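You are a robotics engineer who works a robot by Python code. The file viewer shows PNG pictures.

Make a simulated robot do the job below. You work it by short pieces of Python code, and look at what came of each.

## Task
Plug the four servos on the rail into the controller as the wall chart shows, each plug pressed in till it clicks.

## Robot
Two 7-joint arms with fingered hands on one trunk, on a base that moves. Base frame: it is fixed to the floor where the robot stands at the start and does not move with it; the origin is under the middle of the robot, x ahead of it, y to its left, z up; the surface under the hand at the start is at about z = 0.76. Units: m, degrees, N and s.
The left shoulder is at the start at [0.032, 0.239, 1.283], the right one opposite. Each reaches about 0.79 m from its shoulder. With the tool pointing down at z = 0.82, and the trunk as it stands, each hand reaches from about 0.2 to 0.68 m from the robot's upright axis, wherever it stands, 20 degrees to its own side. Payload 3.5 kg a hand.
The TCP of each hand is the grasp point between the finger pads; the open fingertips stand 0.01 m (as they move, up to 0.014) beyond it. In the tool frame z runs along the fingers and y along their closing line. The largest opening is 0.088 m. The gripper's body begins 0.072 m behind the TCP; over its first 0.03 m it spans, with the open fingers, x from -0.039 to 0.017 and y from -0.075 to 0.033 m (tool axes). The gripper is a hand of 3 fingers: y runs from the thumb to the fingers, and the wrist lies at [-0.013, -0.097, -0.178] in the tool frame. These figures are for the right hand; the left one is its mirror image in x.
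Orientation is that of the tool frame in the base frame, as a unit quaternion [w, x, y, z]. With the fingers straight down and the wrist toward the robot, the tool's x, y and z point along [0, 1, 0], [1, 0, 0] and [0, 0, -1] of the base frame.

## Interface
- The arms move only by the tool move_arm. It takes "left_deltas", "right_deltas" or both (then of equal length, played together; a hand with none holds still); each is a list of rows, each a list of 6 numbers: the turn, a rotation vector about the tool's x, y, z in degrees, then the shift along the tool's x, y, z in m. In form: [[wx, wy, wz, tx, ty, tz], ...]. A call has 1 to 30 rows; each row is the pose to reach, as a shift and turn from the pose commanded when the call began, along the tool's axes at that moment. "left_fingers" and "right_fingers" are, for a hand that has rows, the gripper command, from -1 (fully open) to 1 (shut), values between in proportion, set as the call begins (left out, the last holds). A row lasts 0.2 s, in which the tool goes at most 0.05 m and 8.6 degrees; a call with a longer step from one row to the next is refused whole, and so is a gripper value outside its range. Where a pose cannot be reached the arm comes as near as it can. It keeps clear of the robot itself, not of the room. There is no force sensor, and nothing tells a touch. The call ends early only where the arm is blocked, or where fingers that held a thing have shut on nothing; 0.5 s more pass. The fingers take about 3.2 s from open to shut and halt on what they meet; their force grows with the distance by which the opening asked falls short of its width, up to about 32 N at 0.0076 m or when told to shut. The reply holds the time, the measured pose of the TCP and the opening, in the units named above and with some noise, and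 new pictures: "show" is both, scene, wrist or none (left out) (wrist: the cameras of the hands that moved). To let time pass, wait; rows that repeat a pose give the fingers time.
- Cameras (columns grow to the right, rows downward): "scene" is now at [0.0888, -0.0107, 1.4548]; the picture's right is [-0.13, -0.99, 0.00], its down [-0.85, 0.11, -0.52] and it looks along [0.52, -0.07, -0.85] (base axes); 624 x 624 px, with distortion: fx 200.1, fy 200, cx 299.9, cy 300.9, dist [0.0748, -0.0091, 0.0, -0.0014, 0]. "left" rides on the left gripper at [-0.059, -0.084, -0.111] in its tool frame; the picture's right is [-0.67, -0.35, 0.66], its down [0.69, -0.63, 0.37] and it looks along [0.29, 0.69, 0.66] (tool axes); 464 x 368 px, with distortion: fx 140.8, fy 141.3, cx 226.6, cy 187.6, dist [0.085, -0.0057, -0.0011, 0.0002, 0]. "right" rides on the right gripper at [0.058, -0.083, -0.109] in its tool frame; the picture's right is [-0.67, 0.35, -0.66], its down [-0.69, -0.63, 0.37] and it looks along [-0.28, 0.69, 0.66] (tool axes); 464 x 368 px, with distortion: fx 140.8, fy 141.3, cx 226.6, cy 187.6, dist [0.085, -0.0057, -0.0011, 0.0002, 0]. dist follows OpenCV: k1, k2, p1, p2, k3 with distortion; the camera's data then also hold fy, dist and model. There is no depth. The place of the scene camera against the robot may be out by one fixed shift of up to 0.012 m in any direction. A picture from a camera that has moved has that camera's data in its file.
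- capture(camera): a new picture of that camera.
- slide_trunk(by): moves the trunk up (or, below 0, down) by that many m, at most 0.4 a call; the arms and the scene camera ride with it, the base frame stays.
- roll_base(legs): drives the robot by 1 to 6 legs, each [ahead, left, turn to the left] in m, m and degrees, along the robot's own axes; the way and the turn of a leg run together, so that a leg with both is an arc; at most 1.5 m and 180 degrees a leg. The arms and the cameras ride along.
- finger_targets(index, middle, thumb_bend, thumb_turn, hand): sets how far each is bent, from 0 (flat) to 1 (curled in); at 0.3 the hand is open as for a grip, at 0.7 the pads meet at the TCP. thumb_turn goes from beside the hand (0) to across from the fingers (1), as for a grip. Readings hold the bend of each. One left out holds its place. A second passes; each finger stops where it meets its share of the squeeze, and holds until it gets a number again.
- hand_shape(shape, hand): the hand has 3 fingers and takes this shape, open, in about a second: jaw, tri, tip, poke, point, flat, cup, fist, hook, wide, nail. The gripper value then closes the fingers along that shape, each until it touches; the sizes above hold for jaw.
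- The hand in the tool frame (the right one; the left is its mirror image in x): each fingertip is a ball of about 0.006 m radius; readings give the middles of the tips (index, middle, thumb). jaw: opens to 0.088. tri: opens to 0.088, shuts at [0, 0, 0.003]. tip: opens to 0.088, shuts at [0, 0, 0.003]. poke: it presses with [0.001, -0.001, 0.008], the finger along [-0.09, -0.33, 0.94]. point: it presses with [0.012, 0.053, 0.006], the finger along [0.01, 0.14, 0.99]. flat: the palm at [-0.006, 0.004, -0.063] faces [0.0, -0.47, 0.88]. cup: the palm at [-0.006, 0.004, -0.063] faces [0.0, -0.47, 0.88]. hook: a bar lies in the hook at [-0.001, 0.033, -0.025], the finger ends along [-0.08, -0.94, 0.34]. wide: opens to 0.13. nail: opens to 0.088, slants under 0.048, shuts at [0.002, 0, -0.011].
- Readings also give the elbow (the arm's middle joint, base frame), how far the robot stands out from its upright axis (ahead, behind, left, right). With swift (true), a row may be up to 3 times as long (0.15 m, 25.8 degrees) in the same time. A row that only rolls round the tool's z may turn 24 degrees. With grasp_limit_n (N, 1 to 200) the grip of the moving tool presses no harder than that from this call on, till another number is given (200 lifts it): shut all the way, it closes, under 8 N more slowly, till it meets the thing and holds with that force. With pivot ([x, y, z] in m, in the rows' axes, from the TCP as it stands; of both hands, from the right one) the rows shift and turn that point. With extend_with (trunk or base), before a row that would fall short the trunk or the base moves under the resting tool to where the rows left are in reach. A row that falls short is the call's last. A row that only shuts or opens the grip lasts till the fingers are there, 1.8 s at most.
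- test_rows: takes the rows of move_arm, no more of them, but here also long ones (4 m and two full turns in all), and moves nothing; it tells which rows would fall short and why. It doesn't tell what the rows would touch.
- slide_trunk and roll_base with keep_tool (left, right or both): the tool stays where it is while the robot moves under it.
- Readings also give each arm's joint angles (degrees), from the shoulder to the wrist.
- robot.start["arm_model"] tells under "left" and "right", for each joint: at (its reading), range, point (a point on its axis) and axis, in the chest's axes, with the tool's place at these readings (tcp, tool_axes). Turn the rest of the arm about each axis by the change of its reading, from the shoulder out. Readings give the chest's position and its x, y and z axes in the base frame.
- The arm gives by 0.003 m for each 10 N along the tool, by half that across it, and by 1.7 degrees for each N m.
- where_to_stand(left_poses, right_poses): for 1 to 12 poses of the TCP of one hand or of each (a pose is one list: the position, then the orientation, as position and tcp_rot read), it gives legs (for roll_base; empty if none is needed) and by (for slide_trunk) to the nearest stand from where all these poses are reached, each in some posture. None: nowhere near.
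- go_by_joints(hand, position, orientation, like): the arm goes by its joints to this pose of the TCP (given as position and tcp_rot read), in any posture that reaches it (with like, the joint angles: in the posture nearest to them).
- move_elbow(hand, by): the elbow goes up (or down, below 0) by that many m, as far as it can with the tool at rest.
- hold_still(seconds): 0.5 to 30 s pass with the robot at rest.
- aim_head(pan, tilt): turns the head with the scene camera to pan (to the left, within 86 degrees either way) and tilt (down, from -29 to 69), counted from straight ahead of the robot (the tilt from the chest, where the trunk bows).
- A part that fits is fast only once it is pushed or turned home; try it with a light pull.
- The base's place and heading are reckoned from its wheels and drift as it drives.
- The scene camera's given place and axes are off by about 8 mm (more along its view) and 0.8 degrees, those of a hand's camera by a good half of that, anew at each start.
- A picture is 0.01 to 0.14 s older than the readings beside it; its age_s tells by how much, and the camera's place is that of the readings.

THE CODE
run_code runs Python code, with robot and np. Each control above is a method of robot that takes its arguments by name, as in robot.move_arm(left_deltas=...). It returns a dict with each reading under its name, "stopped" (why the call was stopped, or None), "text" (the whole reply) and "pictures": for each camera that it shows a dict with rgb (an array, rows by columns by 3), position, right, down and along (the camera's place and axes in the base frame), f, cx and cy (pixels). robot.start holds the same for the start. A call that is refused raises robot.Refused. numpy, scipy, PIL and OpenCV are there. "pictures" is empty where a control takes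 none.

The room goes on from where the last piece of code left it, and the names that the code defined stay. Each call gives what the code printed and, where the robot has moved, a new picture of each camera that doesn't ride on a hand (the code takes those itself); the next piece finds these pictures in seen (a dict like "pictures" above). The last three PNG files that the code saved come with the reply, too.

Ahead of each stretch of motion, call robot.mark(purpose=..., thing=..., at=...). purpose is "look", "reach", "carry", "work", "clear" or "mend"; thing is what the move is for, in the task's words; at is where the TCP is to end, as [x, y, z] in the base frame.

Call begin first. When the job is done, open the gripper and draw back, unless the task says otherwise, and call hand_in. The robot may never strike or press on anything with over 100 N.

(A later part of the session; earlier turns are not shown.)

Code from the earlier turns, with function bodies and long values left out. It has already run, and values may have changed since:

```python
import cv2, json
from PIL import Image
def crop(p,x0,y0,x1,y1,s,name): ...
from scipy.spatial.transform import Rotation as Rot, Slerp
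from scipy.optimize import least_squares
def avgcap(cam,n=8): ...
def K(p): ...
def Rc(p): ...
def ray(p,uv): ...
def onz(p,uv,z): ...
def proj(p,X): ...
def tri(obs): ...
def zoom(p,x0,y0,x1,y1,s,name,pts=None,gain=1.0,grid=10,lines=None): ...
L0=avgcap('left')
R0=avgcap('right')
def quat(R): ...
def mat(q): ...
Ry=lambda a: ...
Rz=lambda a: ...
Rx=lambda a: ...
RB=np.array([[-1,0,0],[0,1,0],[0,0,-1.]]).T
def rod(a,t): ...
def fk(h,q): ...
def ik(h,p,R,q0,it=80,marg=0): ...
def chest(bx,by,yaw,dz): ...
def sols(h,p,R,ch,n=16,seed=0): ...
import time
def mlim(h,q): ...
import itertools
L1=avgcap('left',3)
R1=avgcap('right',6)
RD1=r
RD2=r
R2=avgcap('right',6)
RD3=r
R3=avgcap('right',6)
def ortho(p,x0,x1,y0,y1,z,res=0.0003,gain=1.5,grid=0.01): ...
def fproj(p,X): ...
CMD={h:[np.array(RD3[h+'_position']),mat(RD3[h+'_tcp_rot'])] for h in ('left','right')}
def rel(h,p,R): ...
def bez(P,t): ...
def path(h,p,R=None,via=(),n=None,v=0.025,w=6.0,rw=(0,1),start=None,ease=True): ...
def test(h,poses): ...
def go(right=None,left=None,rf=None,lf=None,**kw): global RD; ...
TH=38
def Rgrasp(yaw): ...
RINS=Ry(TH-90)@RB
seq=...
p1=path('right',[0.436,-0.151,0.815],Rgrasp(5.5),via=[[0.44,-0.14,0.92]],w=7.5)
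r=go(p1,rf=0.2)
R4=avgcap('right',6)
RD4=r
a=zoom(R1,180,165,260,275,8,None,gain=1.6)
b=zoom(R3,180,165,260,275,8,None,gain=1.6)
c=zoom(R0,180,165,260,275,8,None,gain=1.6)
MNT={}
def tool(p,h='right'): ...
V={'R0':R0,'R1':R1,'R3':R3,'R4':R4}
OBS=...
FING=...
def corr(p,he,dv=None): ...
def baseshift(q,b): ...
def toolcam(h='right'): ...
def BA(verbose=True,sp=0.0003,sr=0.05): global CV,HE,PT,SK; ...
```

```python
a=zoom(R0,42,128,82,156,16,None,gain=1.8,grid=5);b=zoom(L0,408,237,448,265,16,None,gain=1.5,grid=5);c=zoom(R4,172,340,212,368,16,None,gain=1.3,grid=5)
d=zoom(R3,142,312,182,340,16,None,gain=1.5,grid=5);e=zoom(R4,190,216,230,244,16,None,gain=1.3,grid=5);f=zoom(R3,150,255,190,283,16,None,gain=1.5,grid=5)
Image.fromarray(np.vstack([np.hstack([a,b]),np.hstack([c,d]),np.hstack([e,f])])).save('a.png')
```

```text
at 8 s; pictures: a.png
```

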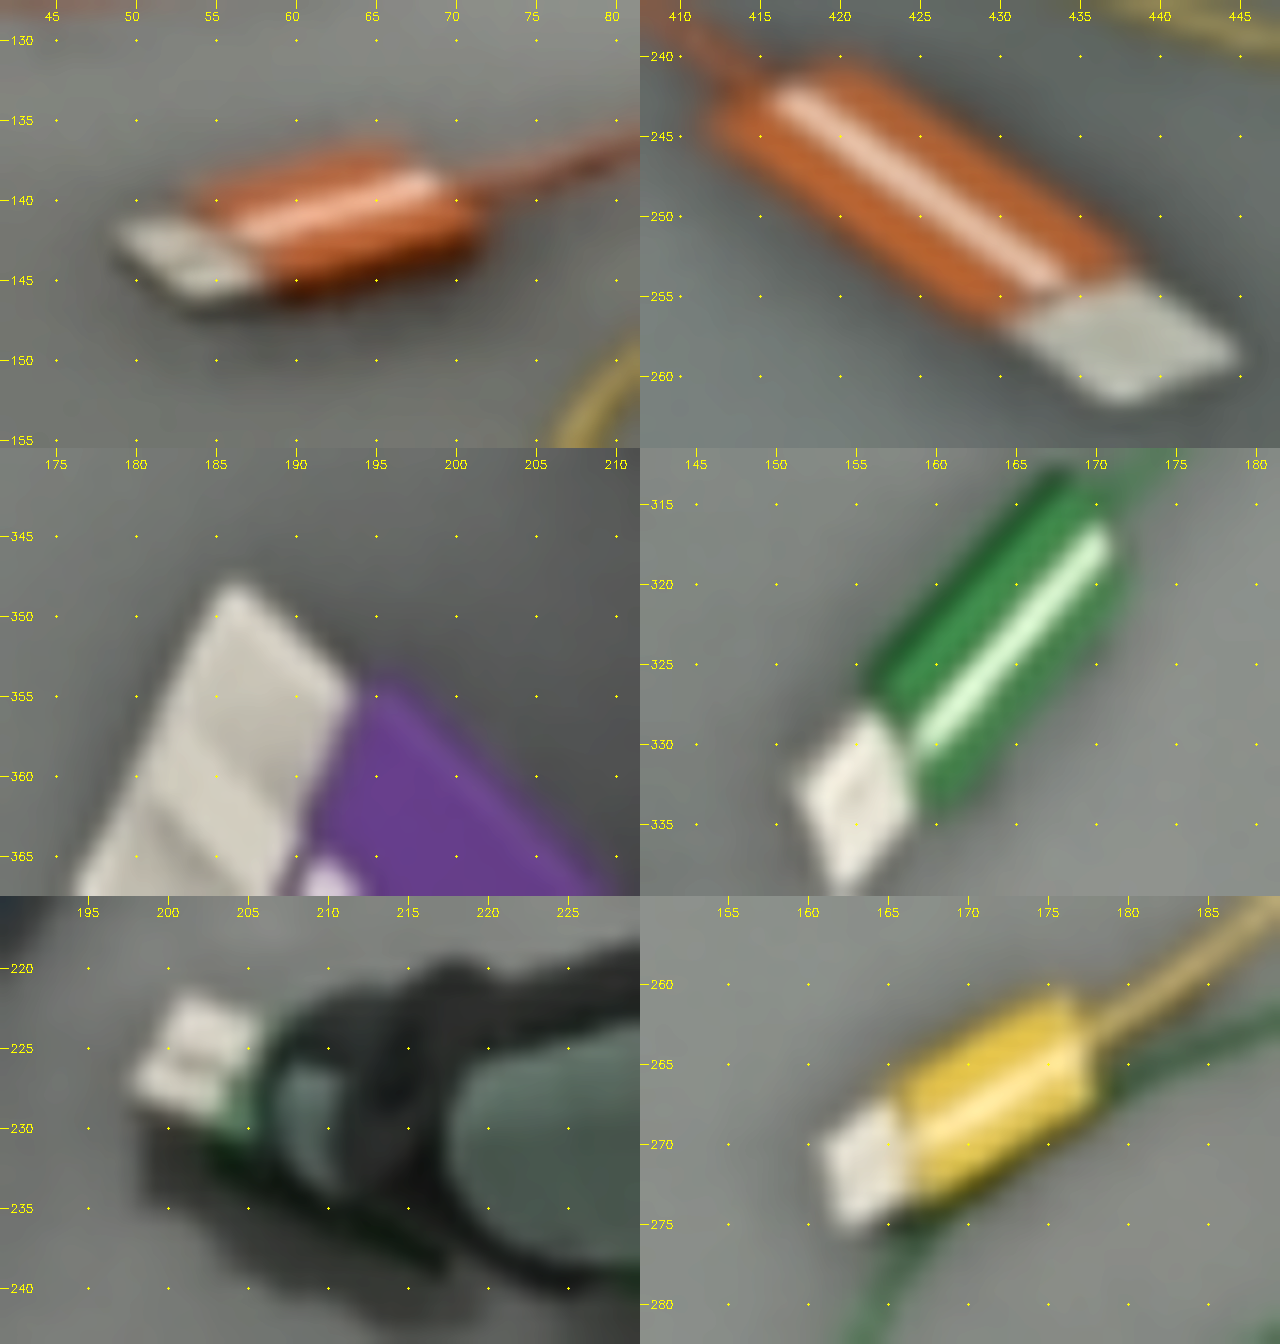

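```python
_RC={}
def camrays(p,roi,ss):
    key=(p['f'],tuple(roi),ss)
    if key not in _RC:
        x0,y0,x1,y1=roi;rs=np.random.RandomState(0)
        u=x0-.5+(np.arange((x1-x0)*ss)+.5)/ss;v=y0-.5+(np.arange((y1-y0)*ss)+.5)/ss
        U,Vv=np.meshgrid(u,v);uv=np.stack([U,Vv],-1)+rs.uniform(-.5,.5,(*U.shape,2))/ss
        x=cv2.undistortPointsIter(uv.reshape(-1,1,2),K(p),np.array(p['dist'],float),None,None,(3,60,1e-7))[:,0]
        _RC[key]=np.c_[x,np.ones(len(x))].astype(np.float32)
    return _RC[key]
def render(p,roi,objs,ss=5):
    # objs: list of (pos,R,[(cls,lo,hi),...]) -> label image
    d0=camrays(p,roi,ss);n=len(d0);best=np.full(n,np.inf,np.float32);lab=np.zeros(n,np.int32);RC=Rc(p)
    for pos,R,boxes in objs:
        d=(R.T@RC).astype(np.float32)@d0.T;o=(R.T@(p['position']-pos));inv=1/np.where(np.abs(d)<1e-9,1e-9,d)
        for cls,lo,hi in boxes:
            a=(np.array(lo)-o).astype(np.float32)[:,None]*inv;b=(np.array(hi)-o).astype(np.float32)[:,None]*inv
            tn=np.minimum(a,b);t0=tn.max(0);t1=np.maximum(a,b).min(0);m=np.nonzero((t0<t1)&(t0>0)&(t0<best))[0]
            best[m]=t0[m];lab[m]=cls*3+tn[:,m].argmax(0)
    return lab.reshape((roi[3]-roi[1])*ss,-1)
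def cover(lab,ss,sig):
    out={}
    for k in np.unique(lab):
        m=cv2.GaussianBlur((lab==k).astype(np.float32),(0,0),sig*ss,borderType=cv2.BORDER_REPLICATE)
        out[k]=m[ss//2::ss,ss//2::ss]
    return out
def synth(p,roi,objs,mask=None,ss=5,sig=0.62,extra=()):
    cv=cover(render(p,roi,objs,ss),ss,sig);x0,y0,x1,y1=roi
    I=p['rgb'][y0:y1,x0:x1].astype(float);bg=cv.get(0,np.zeros(I.shape[:2]));yy,xx=np.mgrid[-1:1:1j*(y1-y0),-1:1:1j*(x1-x0)]
    A=np.stack([*cv.values(),bg*xx,bg*yy,*[bg*e for e in extra]],-1).reshape(I.shape[0]*I.shape[1],-1);Y=I.reshape(-1,3)
    w=np.ones(len(Y)) if mask is None else mask.ravel().astype(float)
    Aw=A*w[:,None];c=np.linalg.solve(Aw.T@Aw+0.02*np.eye(A.shape[1]),Aw.T@((Y-80)*w[:,None]))
    S=A@c+80;E=(Y-S)*w[:,None];l=E@[.299,.587,.114]
    return np.c_[l,0.3*(E[:,0]-l),0.25*(E[:,2]-l)].ravel(),np.clip(S,0,255).reshape(I.shape).astype(np.uint8)
def plugboxes(D,cable=True):
    L,W,H,l,w,h=D
    b=[(1,[0,-W/2,-H/2],[L,W/2,H/2]),(2,[-l,-w/2,-h/2],[0,w/2,h/2]),(3,[-l,-.0011,0],[0,.0011,h/2+.001]),(4,[.001,-.0012,0],[L-.001,.0012,H/2+.0003])]
    if cable:b.append((5,[L,-.0014,-.001],[L+.012,.0014,.001]))
    return b
def boxpts(pos,R,boxes):
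    return np.array([pos+R@np.array(c) for _,lo,hi in boxes for c in itertools.product(*zip(lo,hi))])
def boxlines(p,pos,R,boxes):
    out=[]
    for b in boxes:
        uv=fproj(p,boxpts(pos,R,[b]));out+=[(uv[i],uv[j]) for i in range(8) for j in range(i) if bin(i^j).count('1')==1]
    return out
def roimask(p,pts,pad=2.5):
    uv=fproj(p,pts);H_,W_=p['rgb'].shape[:2]
    x0,y0=np.maximum(np.floor(uv.min(0)-pad-1),0).astype(int);x1,y1=np.minimum(np.ceil(uv.max(0)+pad+2),[W_,H_]).astype(int)
    hull=cv2.convexHull(uv.astype(np.float32));m=np.array([[cv2.pointPolygonTest(hull,(float(u),float(v)),True)>-pad for u in range(x0,x1)] for v in range(y0,y1)])
    return (int(x0),int(y0),int(x1),int(y1)),m
def gn(f,x0,steps,it=10,hub=6.):
    x=np.array(x0,float);steps=np.array(steps,float)
    cost=lambda r:np.sum(np.sqrt(1+(r/hub)**2))
    r=f(x)
    for k in range(it):
        J=np.array([(f(x+np.eye(len(x))[i]*steps)-f(x-np.eye(len(x))[i]*steps))/2 for i in range(len(x))]).T
        w=(1+(r/hub)**2)**-.5;Hh=J.T@(J*w[:,None])+1e-3*np.eye(len(x));d=-np.linalg.solve(Hh,J.T@(r*w));d*=min(1,8/np.abs(d).max())
        c=[(cost(rr),a,rr) for a in (2,1,.4) for rr in [f(x+a*d*steps)]];c.sort(key=lambda z:z[0])
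        if c[0][0]>=cost(r):break
        x=x+c[0][1]*d*steps;r=c[0][2]
        if np.abs(d).max()<.1:break
    return x,r.std(),np.sqrt(np.diag(np.linalg.inv(Hh)))*steps*r.std()*2
def show(items,name,s=12,gain=1.4):
    rows=[]
    for p,roi,S in items:
        I=p['rgb'][roi[1]:roi[3],roi[0]:roi[2]];rows.append(cv2.resize(np.vstack([I,S]),None,fx=s,fy=s,interpolation=cv2.INTER_CUBIC))
    Hm=max(r.shape[0] for r in rows)
    Image.fromarray(np.clip(np.hstack([np.pad(r,((0,Hm-r.shape[0]),(0,4),(0,0))) for r in rows])*gain,0,255).astype(np.uint8)).save(name)
PL={'or':[0.4513,0.0208,0],'ye':[0.453,-0.0836,-3],'gr':[0.416,-0.1555,5.5],'pu':[0.466,-0.2537,-3]}
use={'or':['R0','R1','R3'],'ye':['R0','R1','R3'],'gr':['R0','R1','R3'],'pu':['R0','R1']}
D0=np.array([0.022,0.014,0.008,0.008,0.010,0.004])
RM={(k,v):roimask(CV[v],boxpts(np.array([*PL[k][:2],0.764]),Rz(PL[k][2]),plugboxes(D0,False)),2.5) for k in use for v in use[k]}
def shadow(p,roi,pos,R,D,zt):
    d=camrays(p,roi,1)@Rc(p).T;X=p['position']+d*((zt-p['position'][2])/d[:,2])[:,None];Y=(X-pos)@R
    dd=np.hypot(np.maximum(np.abs(Y[:,0]-(D[0]-D[3]*.6)/2)-(D[0]+D[3]*.6)/2,0),np.maximum(np.abs(Y[:,1])-D[1]/2,0))
    e=np.exp(-dd/0.005).reshape(roi[3]-roi[1],-1);return [e,e*np.tanh(Y[:,1]/0.005).reshape(e.shape)]
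def fpl(k,x,z,D,img=False):
    out=[]
    for v in use[k]:
        roi,m=RM[k,v];pos=np.array([x[0],x[1],z]);R=Rz(x[2])
        r,S=synth(CV[v],roi,[(pos,R,plugboxes(D))],m,extra=shadow(CV[v],roi,pos,R,D,z-D[2]/2));out.append((CV[v],roi,S) if img else r)
    return out if img else np.concatenate(out)
t0=time.time();D=D0.copy();ZP={k:0.764 for k in PL}
for rep in range(3):
    for k in PL:
        x,s,sd=gn(lambda x:fpl(k,x,x[3],D),[*PL[k],ZP[k]],[2e-4,2e-4,.7,2e-4],it=5);PL[k]=x[:3];ZP[k]=x[3]
        if rep==2:print(k,x,s,sd)
    x,s,sd=gn(lambda x:np.concatenate([fpl(k,PL[k]+[x[7],0,0],ZP[k]+x[6],x[:6]) for k in PL]),[*D,0,0],[3e-4]*8,it=4);D=x[:6]
    for k in PL:ZP[k]+=x[6];PL[k]=PL[k]+[x[7],0,0]
    print(x*1e3,s,sd*1e3,time.time()-t0)
show(fpl('gr',PL['gr'],ZP['gr'],D,True)+fpl('or',PL['or'],ZP['or'],D,True),'a.png',s=10)
```

```text
[21.7175 13.5659  7.0052  8.008  10.4934  3.5126  0.3398  0.1263] 1.6506860703569786 [0.0405 0.045  0.0673 0.0547 0.0544 0.088  0.0396 0.0263] 2.6005311012268066
[21.7175 13.5659  7.0052  8.008  10.4934  3.5126  0.      0.    ] 1.6350306150907143 [0.042  0.0444 0.0706 0.052  0.0564 0.0868 0.0395 0.0268] 3.504171133041382
or [ 0.4513  0.0208 -2.9407  0.7647] 1.5663154095427005 [0.     0.     0.1265 0.0001]
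ye [ 0.4539 -0.0842 -4.1417  0.7637] 1.951580813706787 [0.     0.     0.1475 0.0001]
gr [ 0.4164 -0.1559  5.0502  0.7642] 1.5571504328918269 [0.     0.     0.0862 0.    ]
pu [ 0.4664 -0.254  -2.9488  0.7639] 1.3421843896739767 [0.     0.     0.1241 0.0001]
[21.7175 13.5659  7.0052  8.008  10.4934  3.5126  0.      0.    ] 1.6350306150907143 [0.042  0.0444 0.0706 0.052  0.0564 0.0868 0.0395 0.0268] 4.141572713851929
at 8 s; pictures: a.png
```

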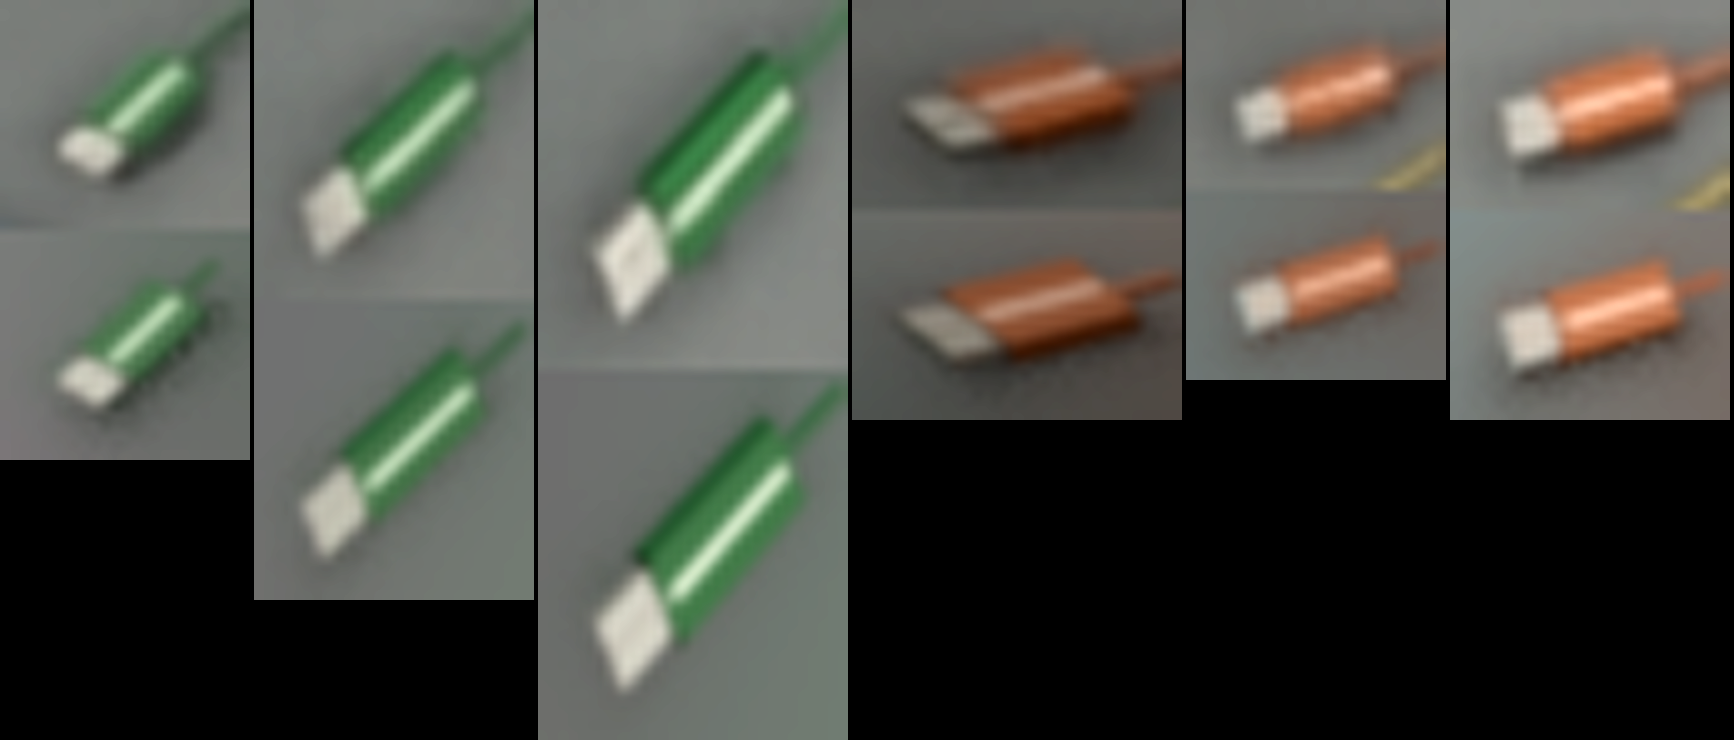

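```python
TIPC=np.array([0.0001,-0.0002,0.0036])
def grasp_pose(k,s=0.011,zc=0.7657):
    x,y,yaw=PL[k];R=Rgrasp(yaw);c=np.array([x,y,zc])+Rz(yaw)@[s,0,0];return c-R@TIPC,R
# bring my record of the commanded pose in line with the camera-derived pose
CMD['right'][0]=CMD['right'][0]+np.array([0.0005,-0.0003,-0.001])
g,Rg=grasp_pose('gr');print(g)
robot.mark(purpose='reach',thing='ELBOW servo plug',at=g.tolist())
r=go(path('right',g,Rg,via=[g+[0,0,0.02]],v=0.012),rf=0.35)
R5=avgcap('right',6);print(tool(R5)[0]-g)
C5=corr(R5,HE)
zoom(R5,170,180,270,250,12,'a.png',gain=1.5,lines=boxlines(C5,np.array([*PL['gr'][:2],0.7642]),Rz(PL['gr'][2]),plugboxes(D,False)[:2]))
```

```text
[ 0.4296 -0.1546  0.7685]
right t 8.9 pos [ 0.4294 -0.1554  0.7693] err mm [-0.2 -0.8  0.8] rot err [0.16 0.   0.35] gap 0.0274 
  q [6.6, 37.3, 7.3, 80.6, 135.3, -135.3, -4.9] elbow [0.2861, -0.3231, 0.941] tips [[0.0001, 0.0204, 0.0031], [-0.0068, -0.0034, -0.0391], [0.0014, -0.0206, 0.0037]] [0.57, 0.93, 0.58, 1.0] chest [0.0044, 0.0008, 1.1819] [-0.0036, -0.0003, 30.5]
[-0.0008  0.0011  0.0023]
at 9 s; pictures: scene, a.png
```

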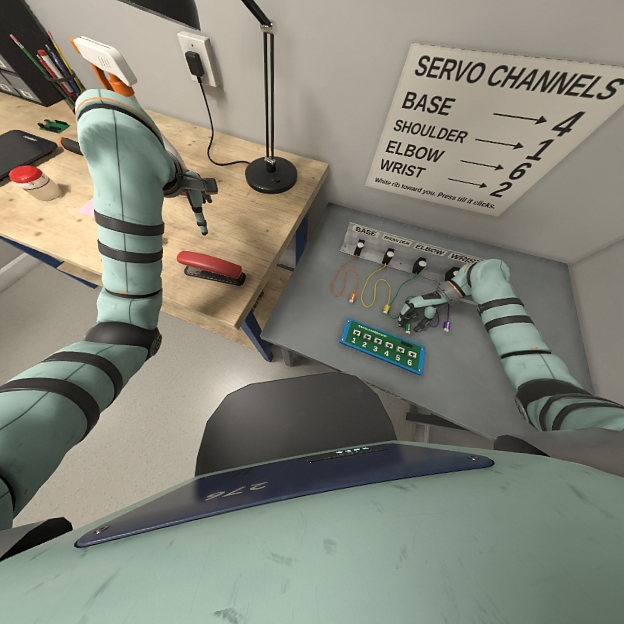

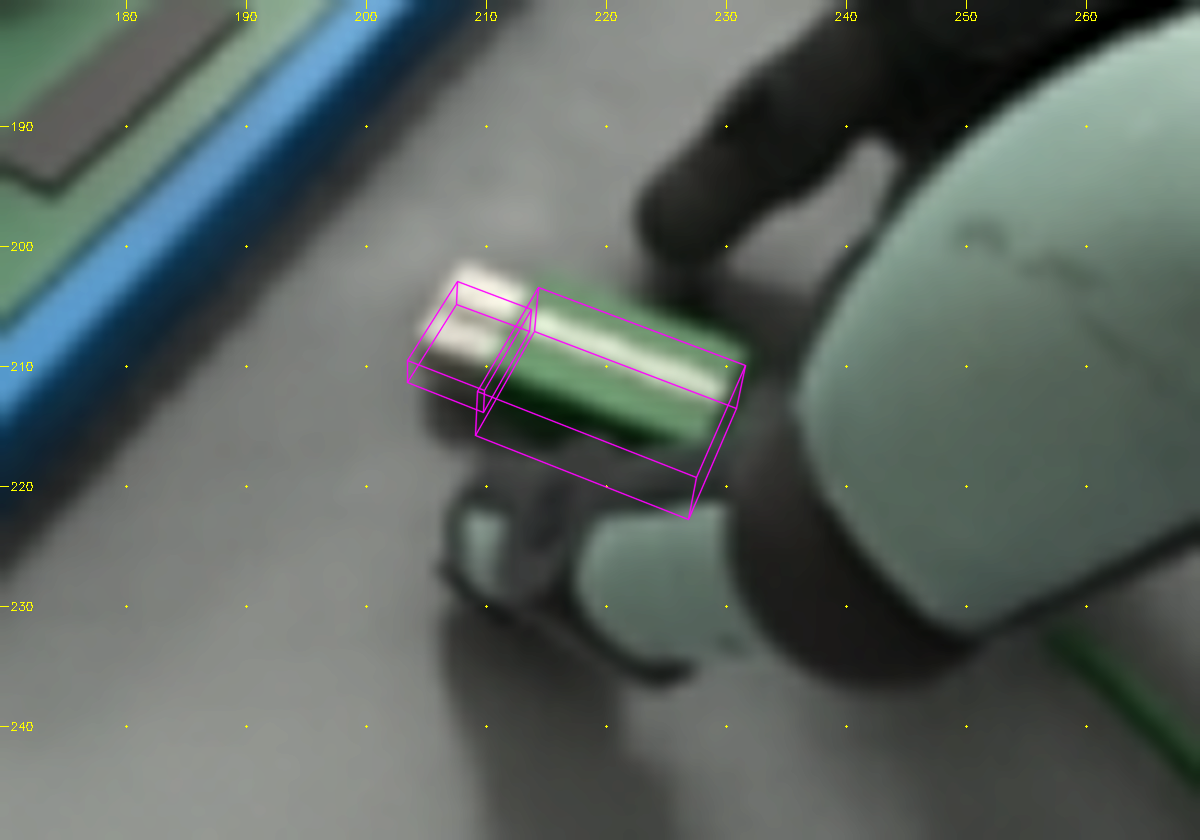

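```python
RD5=r;CMD5=[CMD['right'][0].copy(),CMD['right'][1].copy()]
def tcam(p):
    q=corr(toolcam(),HE);q['rgb']=p['rgb'];return q
T5=tcam(R5)
Rp=Rg.T@Rz(PL['gr'][2]);pp=Rg.T@(np.array([*PL['gr'][:2],0.7642])-g)
roi,m=roimask(T5,boxpts(pp,Rp,plugboxes(D,False)),2.5)
yy,xx=np.mgrid[roi[1]:roi[3],roi[0]:roi[2]];m&=(yy<216)&~((xx>221)&(yy<204))
def f5(x,img=False):
    pos=pp+Rp@x[:3];R=Rp@Rz(x[3]);DD=D.copy();DD[2]=x[4];DD[1]=x[5];DD[5]=x[6]
    return synth(T5,roi,[(pos,R,plugboxes(DD,False))],m)[int(img)]
x,s,sd=gn(f5,[0,0,0,0,D[2],D[1],D[5]],[2e-4]*3+[.7,3e-4,3e-4,3e-4]);print(x,s,sd)
pos=pp+Rp@x[:3];print('tips in plug frame',(np.array(RD5['right_fingertips'])-pos)@Rp)
show([(T5,roi,f5(x,True))],'b.png',s=16)
zoom(R5,70,110,260,250,8,'a.png',gain=1.5,pts=fproj(T5,np.array(RD5['right_fingertips'])))
```

```text
[ 0.0006  0.0003 -0.0018 -0.1788  0.0087  0.0123  0.0061] 3.415990667983916 [0.0001 0.0001 0.0002 0.2823 0.0002 0.0001 0.0003]
tips in plug frame [[ 0.0107  0.0203  0.0037]
 [ 0.0421 -0.0035  0.0327]
 [ 0.0093 -0.0207  0.004 ]]
at 9 s; pictures: b.png, a.png
```

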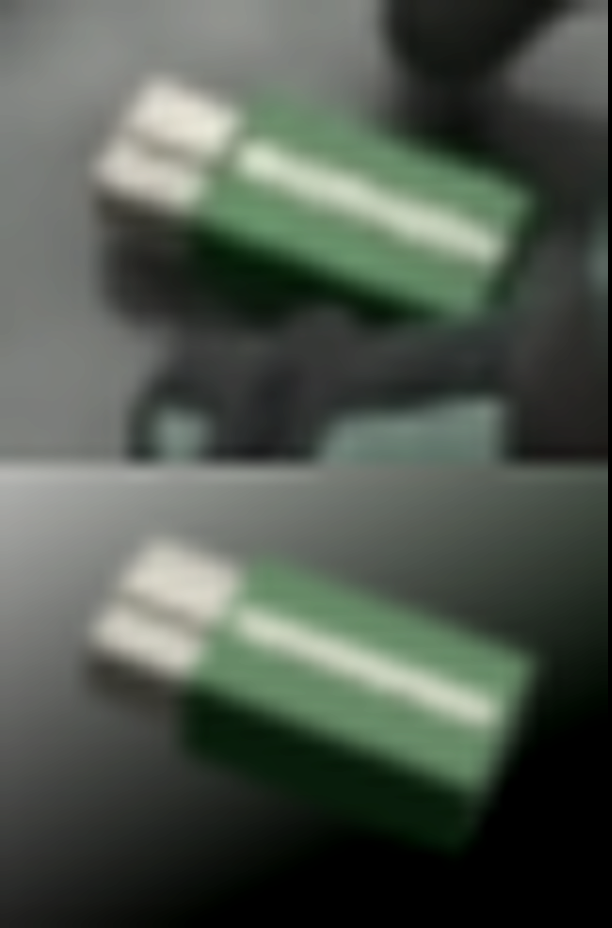

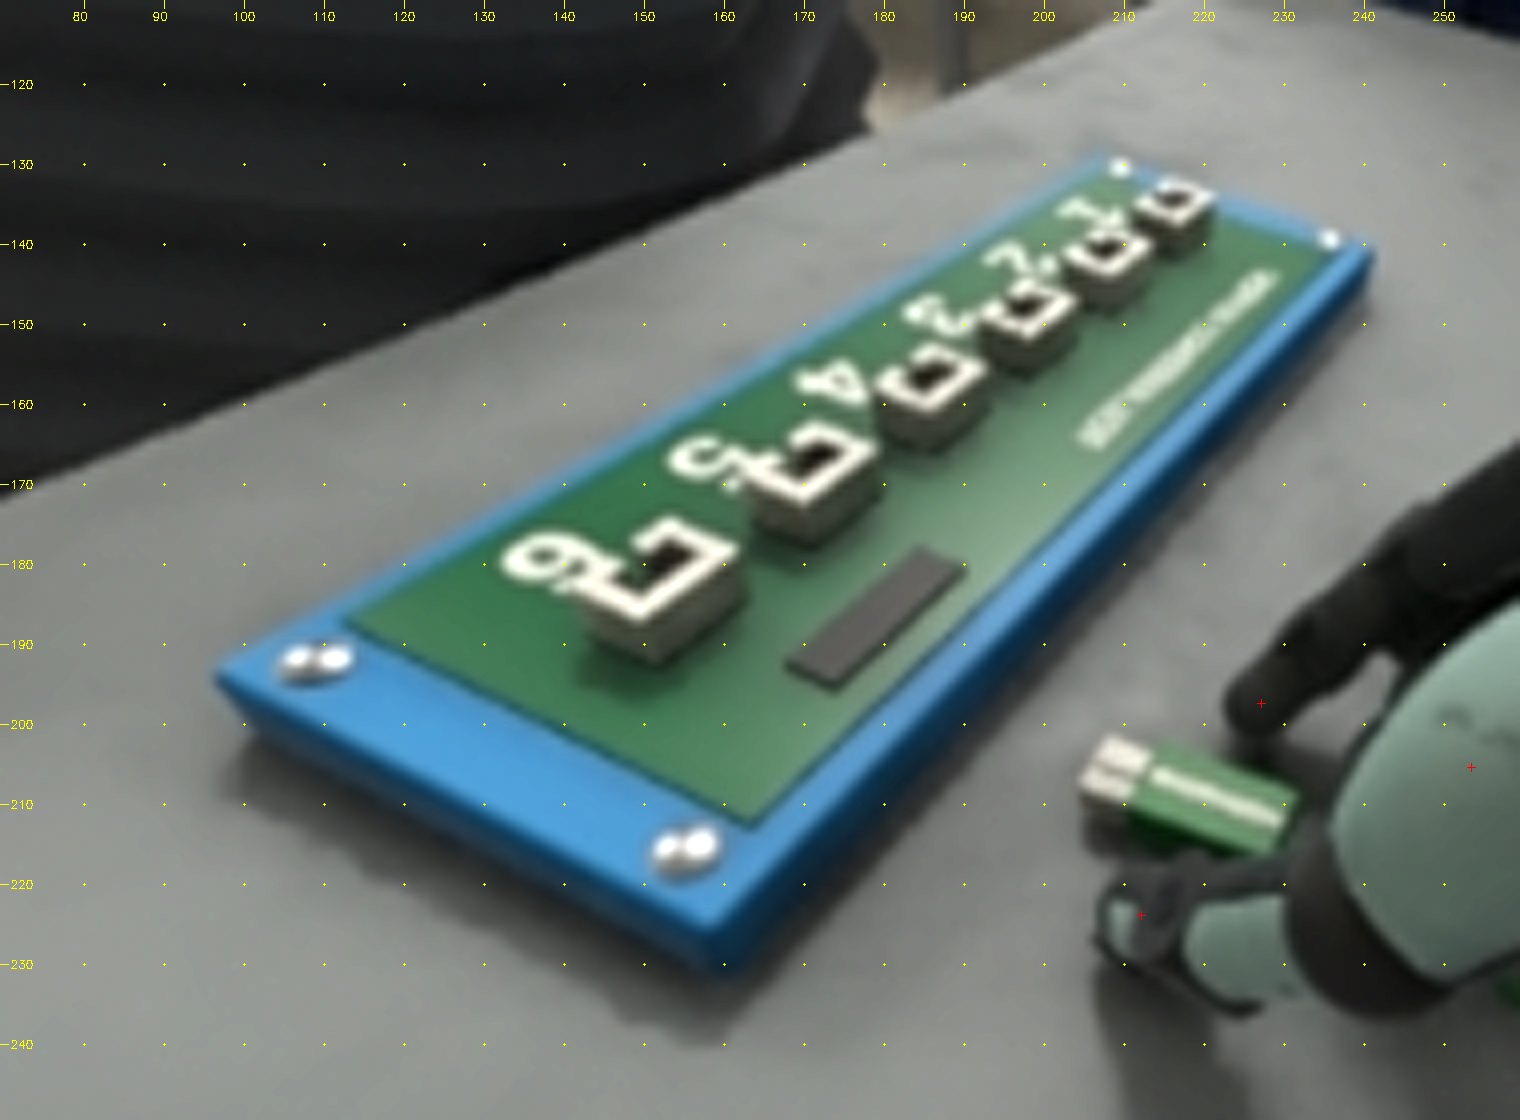

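```python
robot.mark(purpose='reach',thing='ELBOW servo plug',at=g.tolist())
r=go([(g+[0,0,0.0003],Rg)],rf=1,grasp_limit_n=25)
R6=avgcap('right',6);RD6=r;print(tool(R6)[0]-g)
zoom(R6,170,180,270,250,12,'a.png',gain=1.5,pts=fproj(tcam(R6),np.array(r['right_fingertips'])))
```

```text
right t 10.6 pos [ 0.4295 -0.1552  0.7694] err mm [-0.1 -0.6  0.6] rot err [0.27 0.01 0.32] gap 0.0032 
  q [6.6, 37.3, 7.4, 80.6, 135.3, -135.2, -5.0] elbow [0.2861, -0.3231, 0.941] tips [[0.001, 0.0087, 0.0037], [-0.007, -0.0028, -0.0438], [0.0012, -0.0087, 0.0032]] [0.65, 0.97, 0.68, 1.0] chest [0.0043, 0.001, 1.1818] [-0.0036, -0.0002, 30.5]
[-0.0007  0.0014  0.0025]
at 11 s; pictures: scene, a.png
```

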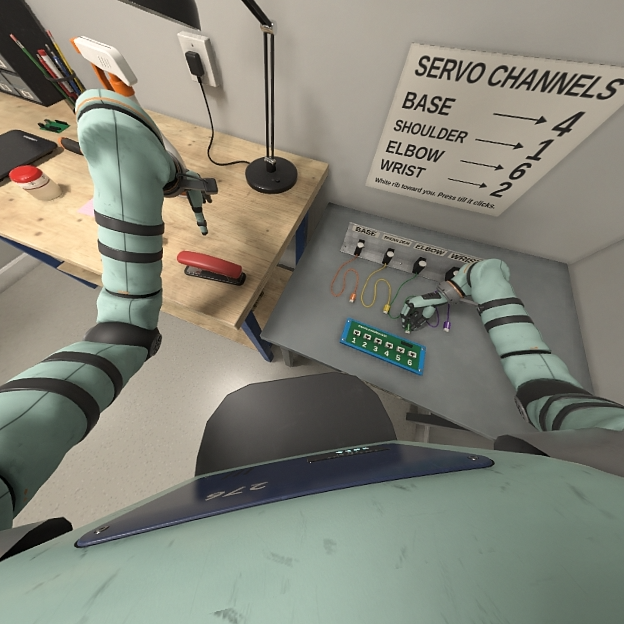

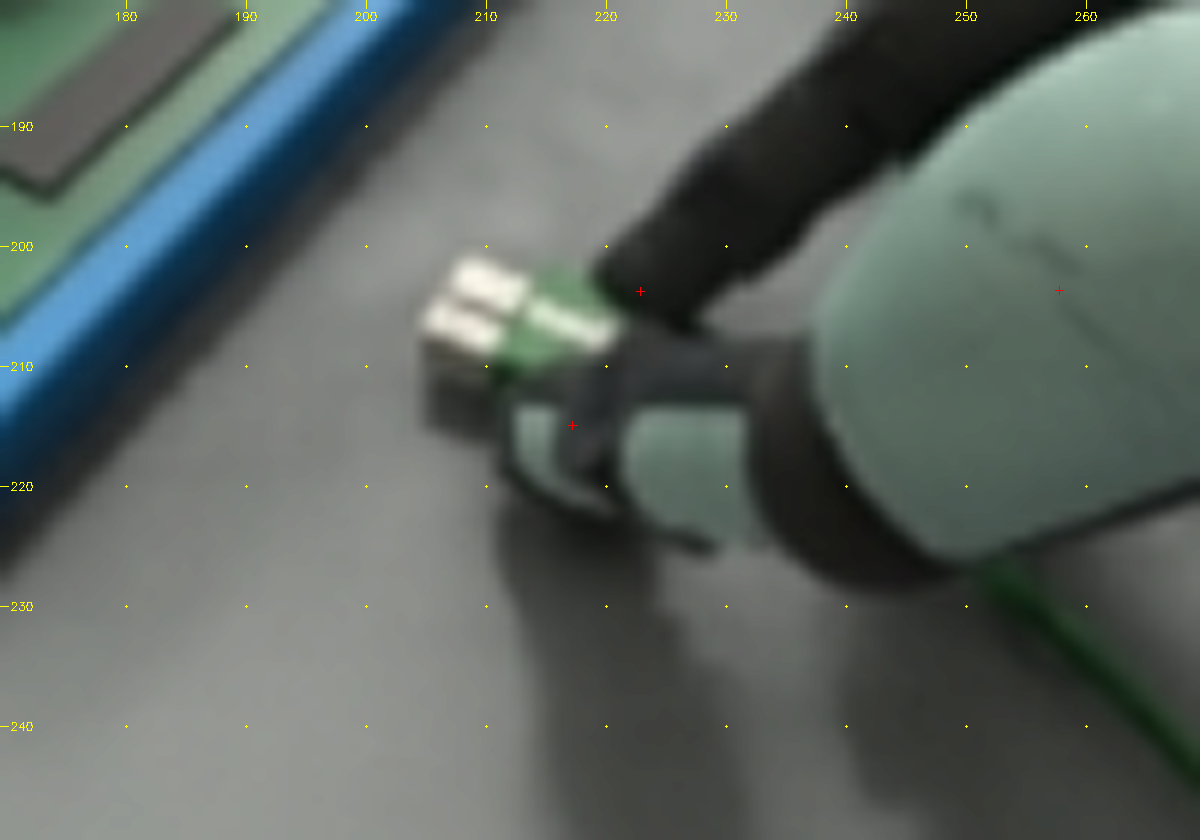

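```python
robot.mark(purpose='carry',thing='ELBOW servo plug',at=[0.345,-0.1695,0.812])
r=go(path('right',g+[0,0,0.022],Rg,v=0.008))
R7=avgcap('right',6);RD7=r;print(tool(R7)[0]-CMD['right'][0])
zoom(R7,170,180,270,250,12,'a.png',gain=1.5,pts=fproj(tcam(R7),np.array(r['right_fingertips'])))
```

```text
right t 12.5 pos [ 0.4275 -0.156   0.7913] err mm [-2.1 -1.4  0.8] rot err [ 0.12  0.11 -0.12] gap 0.0036 
  q [5.3, 40.3, 6.7, 84.9, 138.5, -133.7, -2.0] elbow [0.2856, -0.3423, 0.9478] tips [[-0.0002, 0.0096, 0.0038], [-0.0075, -0.0016, -0.0481], [0.0007, -0.0103, 0.0031]] [0.64, 1.0, 0.68, 1.0] chest [0.0049, 0.0006, 1.1818] [-0.0036, -0.0002, 30.5]
[-0.0011 -0.0014  0.0009]
at 13 s; pictures: scene, a.png
```

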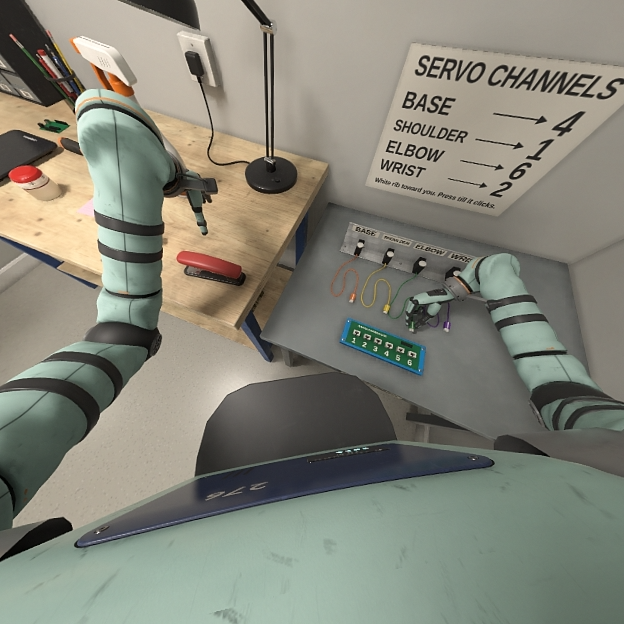

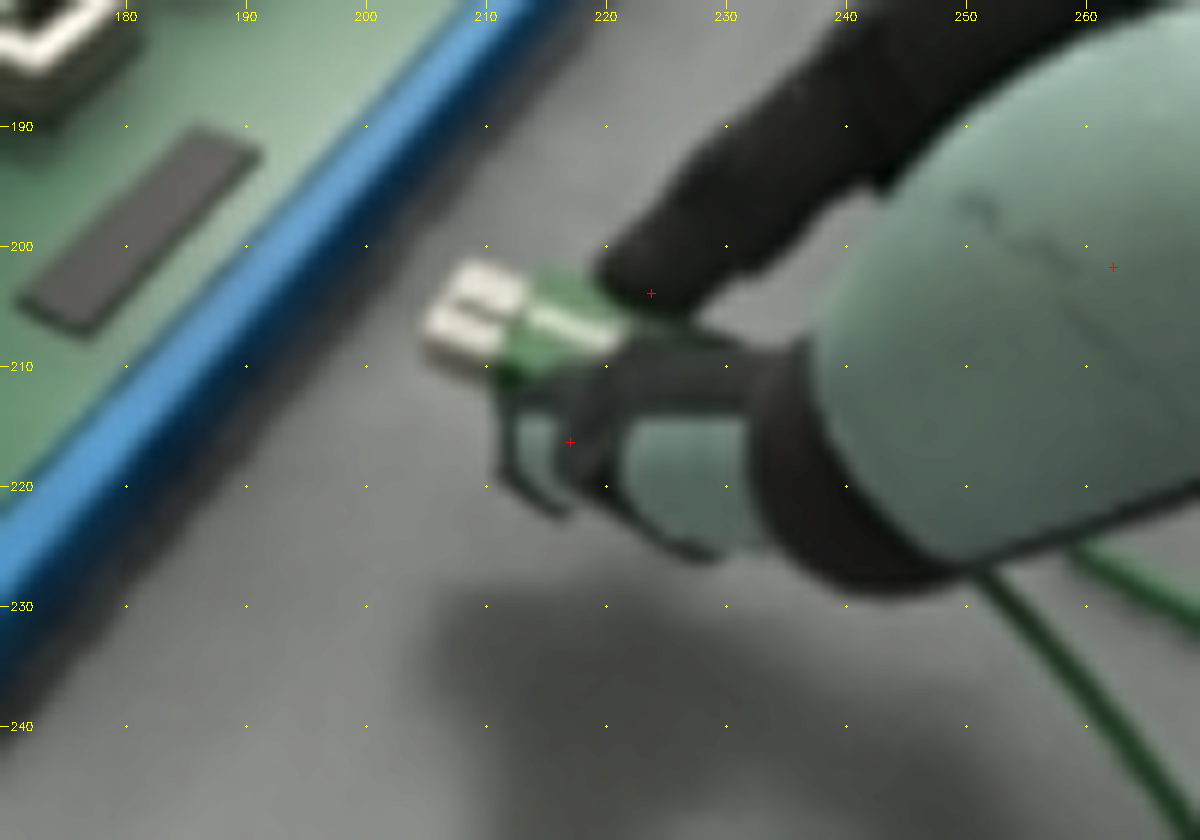

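```python
hv=np.array([0.3443,-0.1695,0.811])-RINS@TIPC
robot.mark(purpose='carry',thing='ELBOW servo plug',at=hv.tolist())
ps=path('right',hv,RINS,via=[[0.425,-0.157,0.825],[0.36,-0.168,0.828]],w=7.5)
t=test('right',ps);print(len(ps),t)
if t.startswith('every'):
    r=go(ps)
    R8=avgcap('right',8);RD8=r;print(tool(R8)[0]-CMD['right'][0])
    zoom(R8,160,170,260,250,12,'a.png',gain=1.5,pts=fproj(tcam(R8),np.array(r['right_fingertips'])))
    zoom(R8,0,0,464,368,3,'b.png',grid=20,gain=1.3)
```

```text
16 every row is in reach
right fingertips at the last pose, as now bent (base frame): [[0.344, -0.16, 0.812], [0.306, -0.172, 0.85], [0.342, -0.18, 0.812]]
right t 16.9 pos [ 0.3403 -0.1695  0.8149] err mm [-1.2 -0.2  1.6] rot err [-0.1   0.15 -0.05] gap 0.0041 
  q [-55.9, 32.0, -2.4, 136.5, 46.1, -12.4, -83.9] elbow [-0.0014, -0.4255, 1.0567] tips [[-0.0002, 0.0096, 0.0038], [-0.0075, -0.0016, -0.0481], [0.0007, -0.0103, 0.0031]] [0.65, 1.0, 0.68, 1.0] chest [0.0025, 0.0004, 1.1817] [-0.0036, -0.0002, 30.5]
[-0.0024 -0.0001  0.0015]
at 17 s; pictures: scene, a.png, b.png
```

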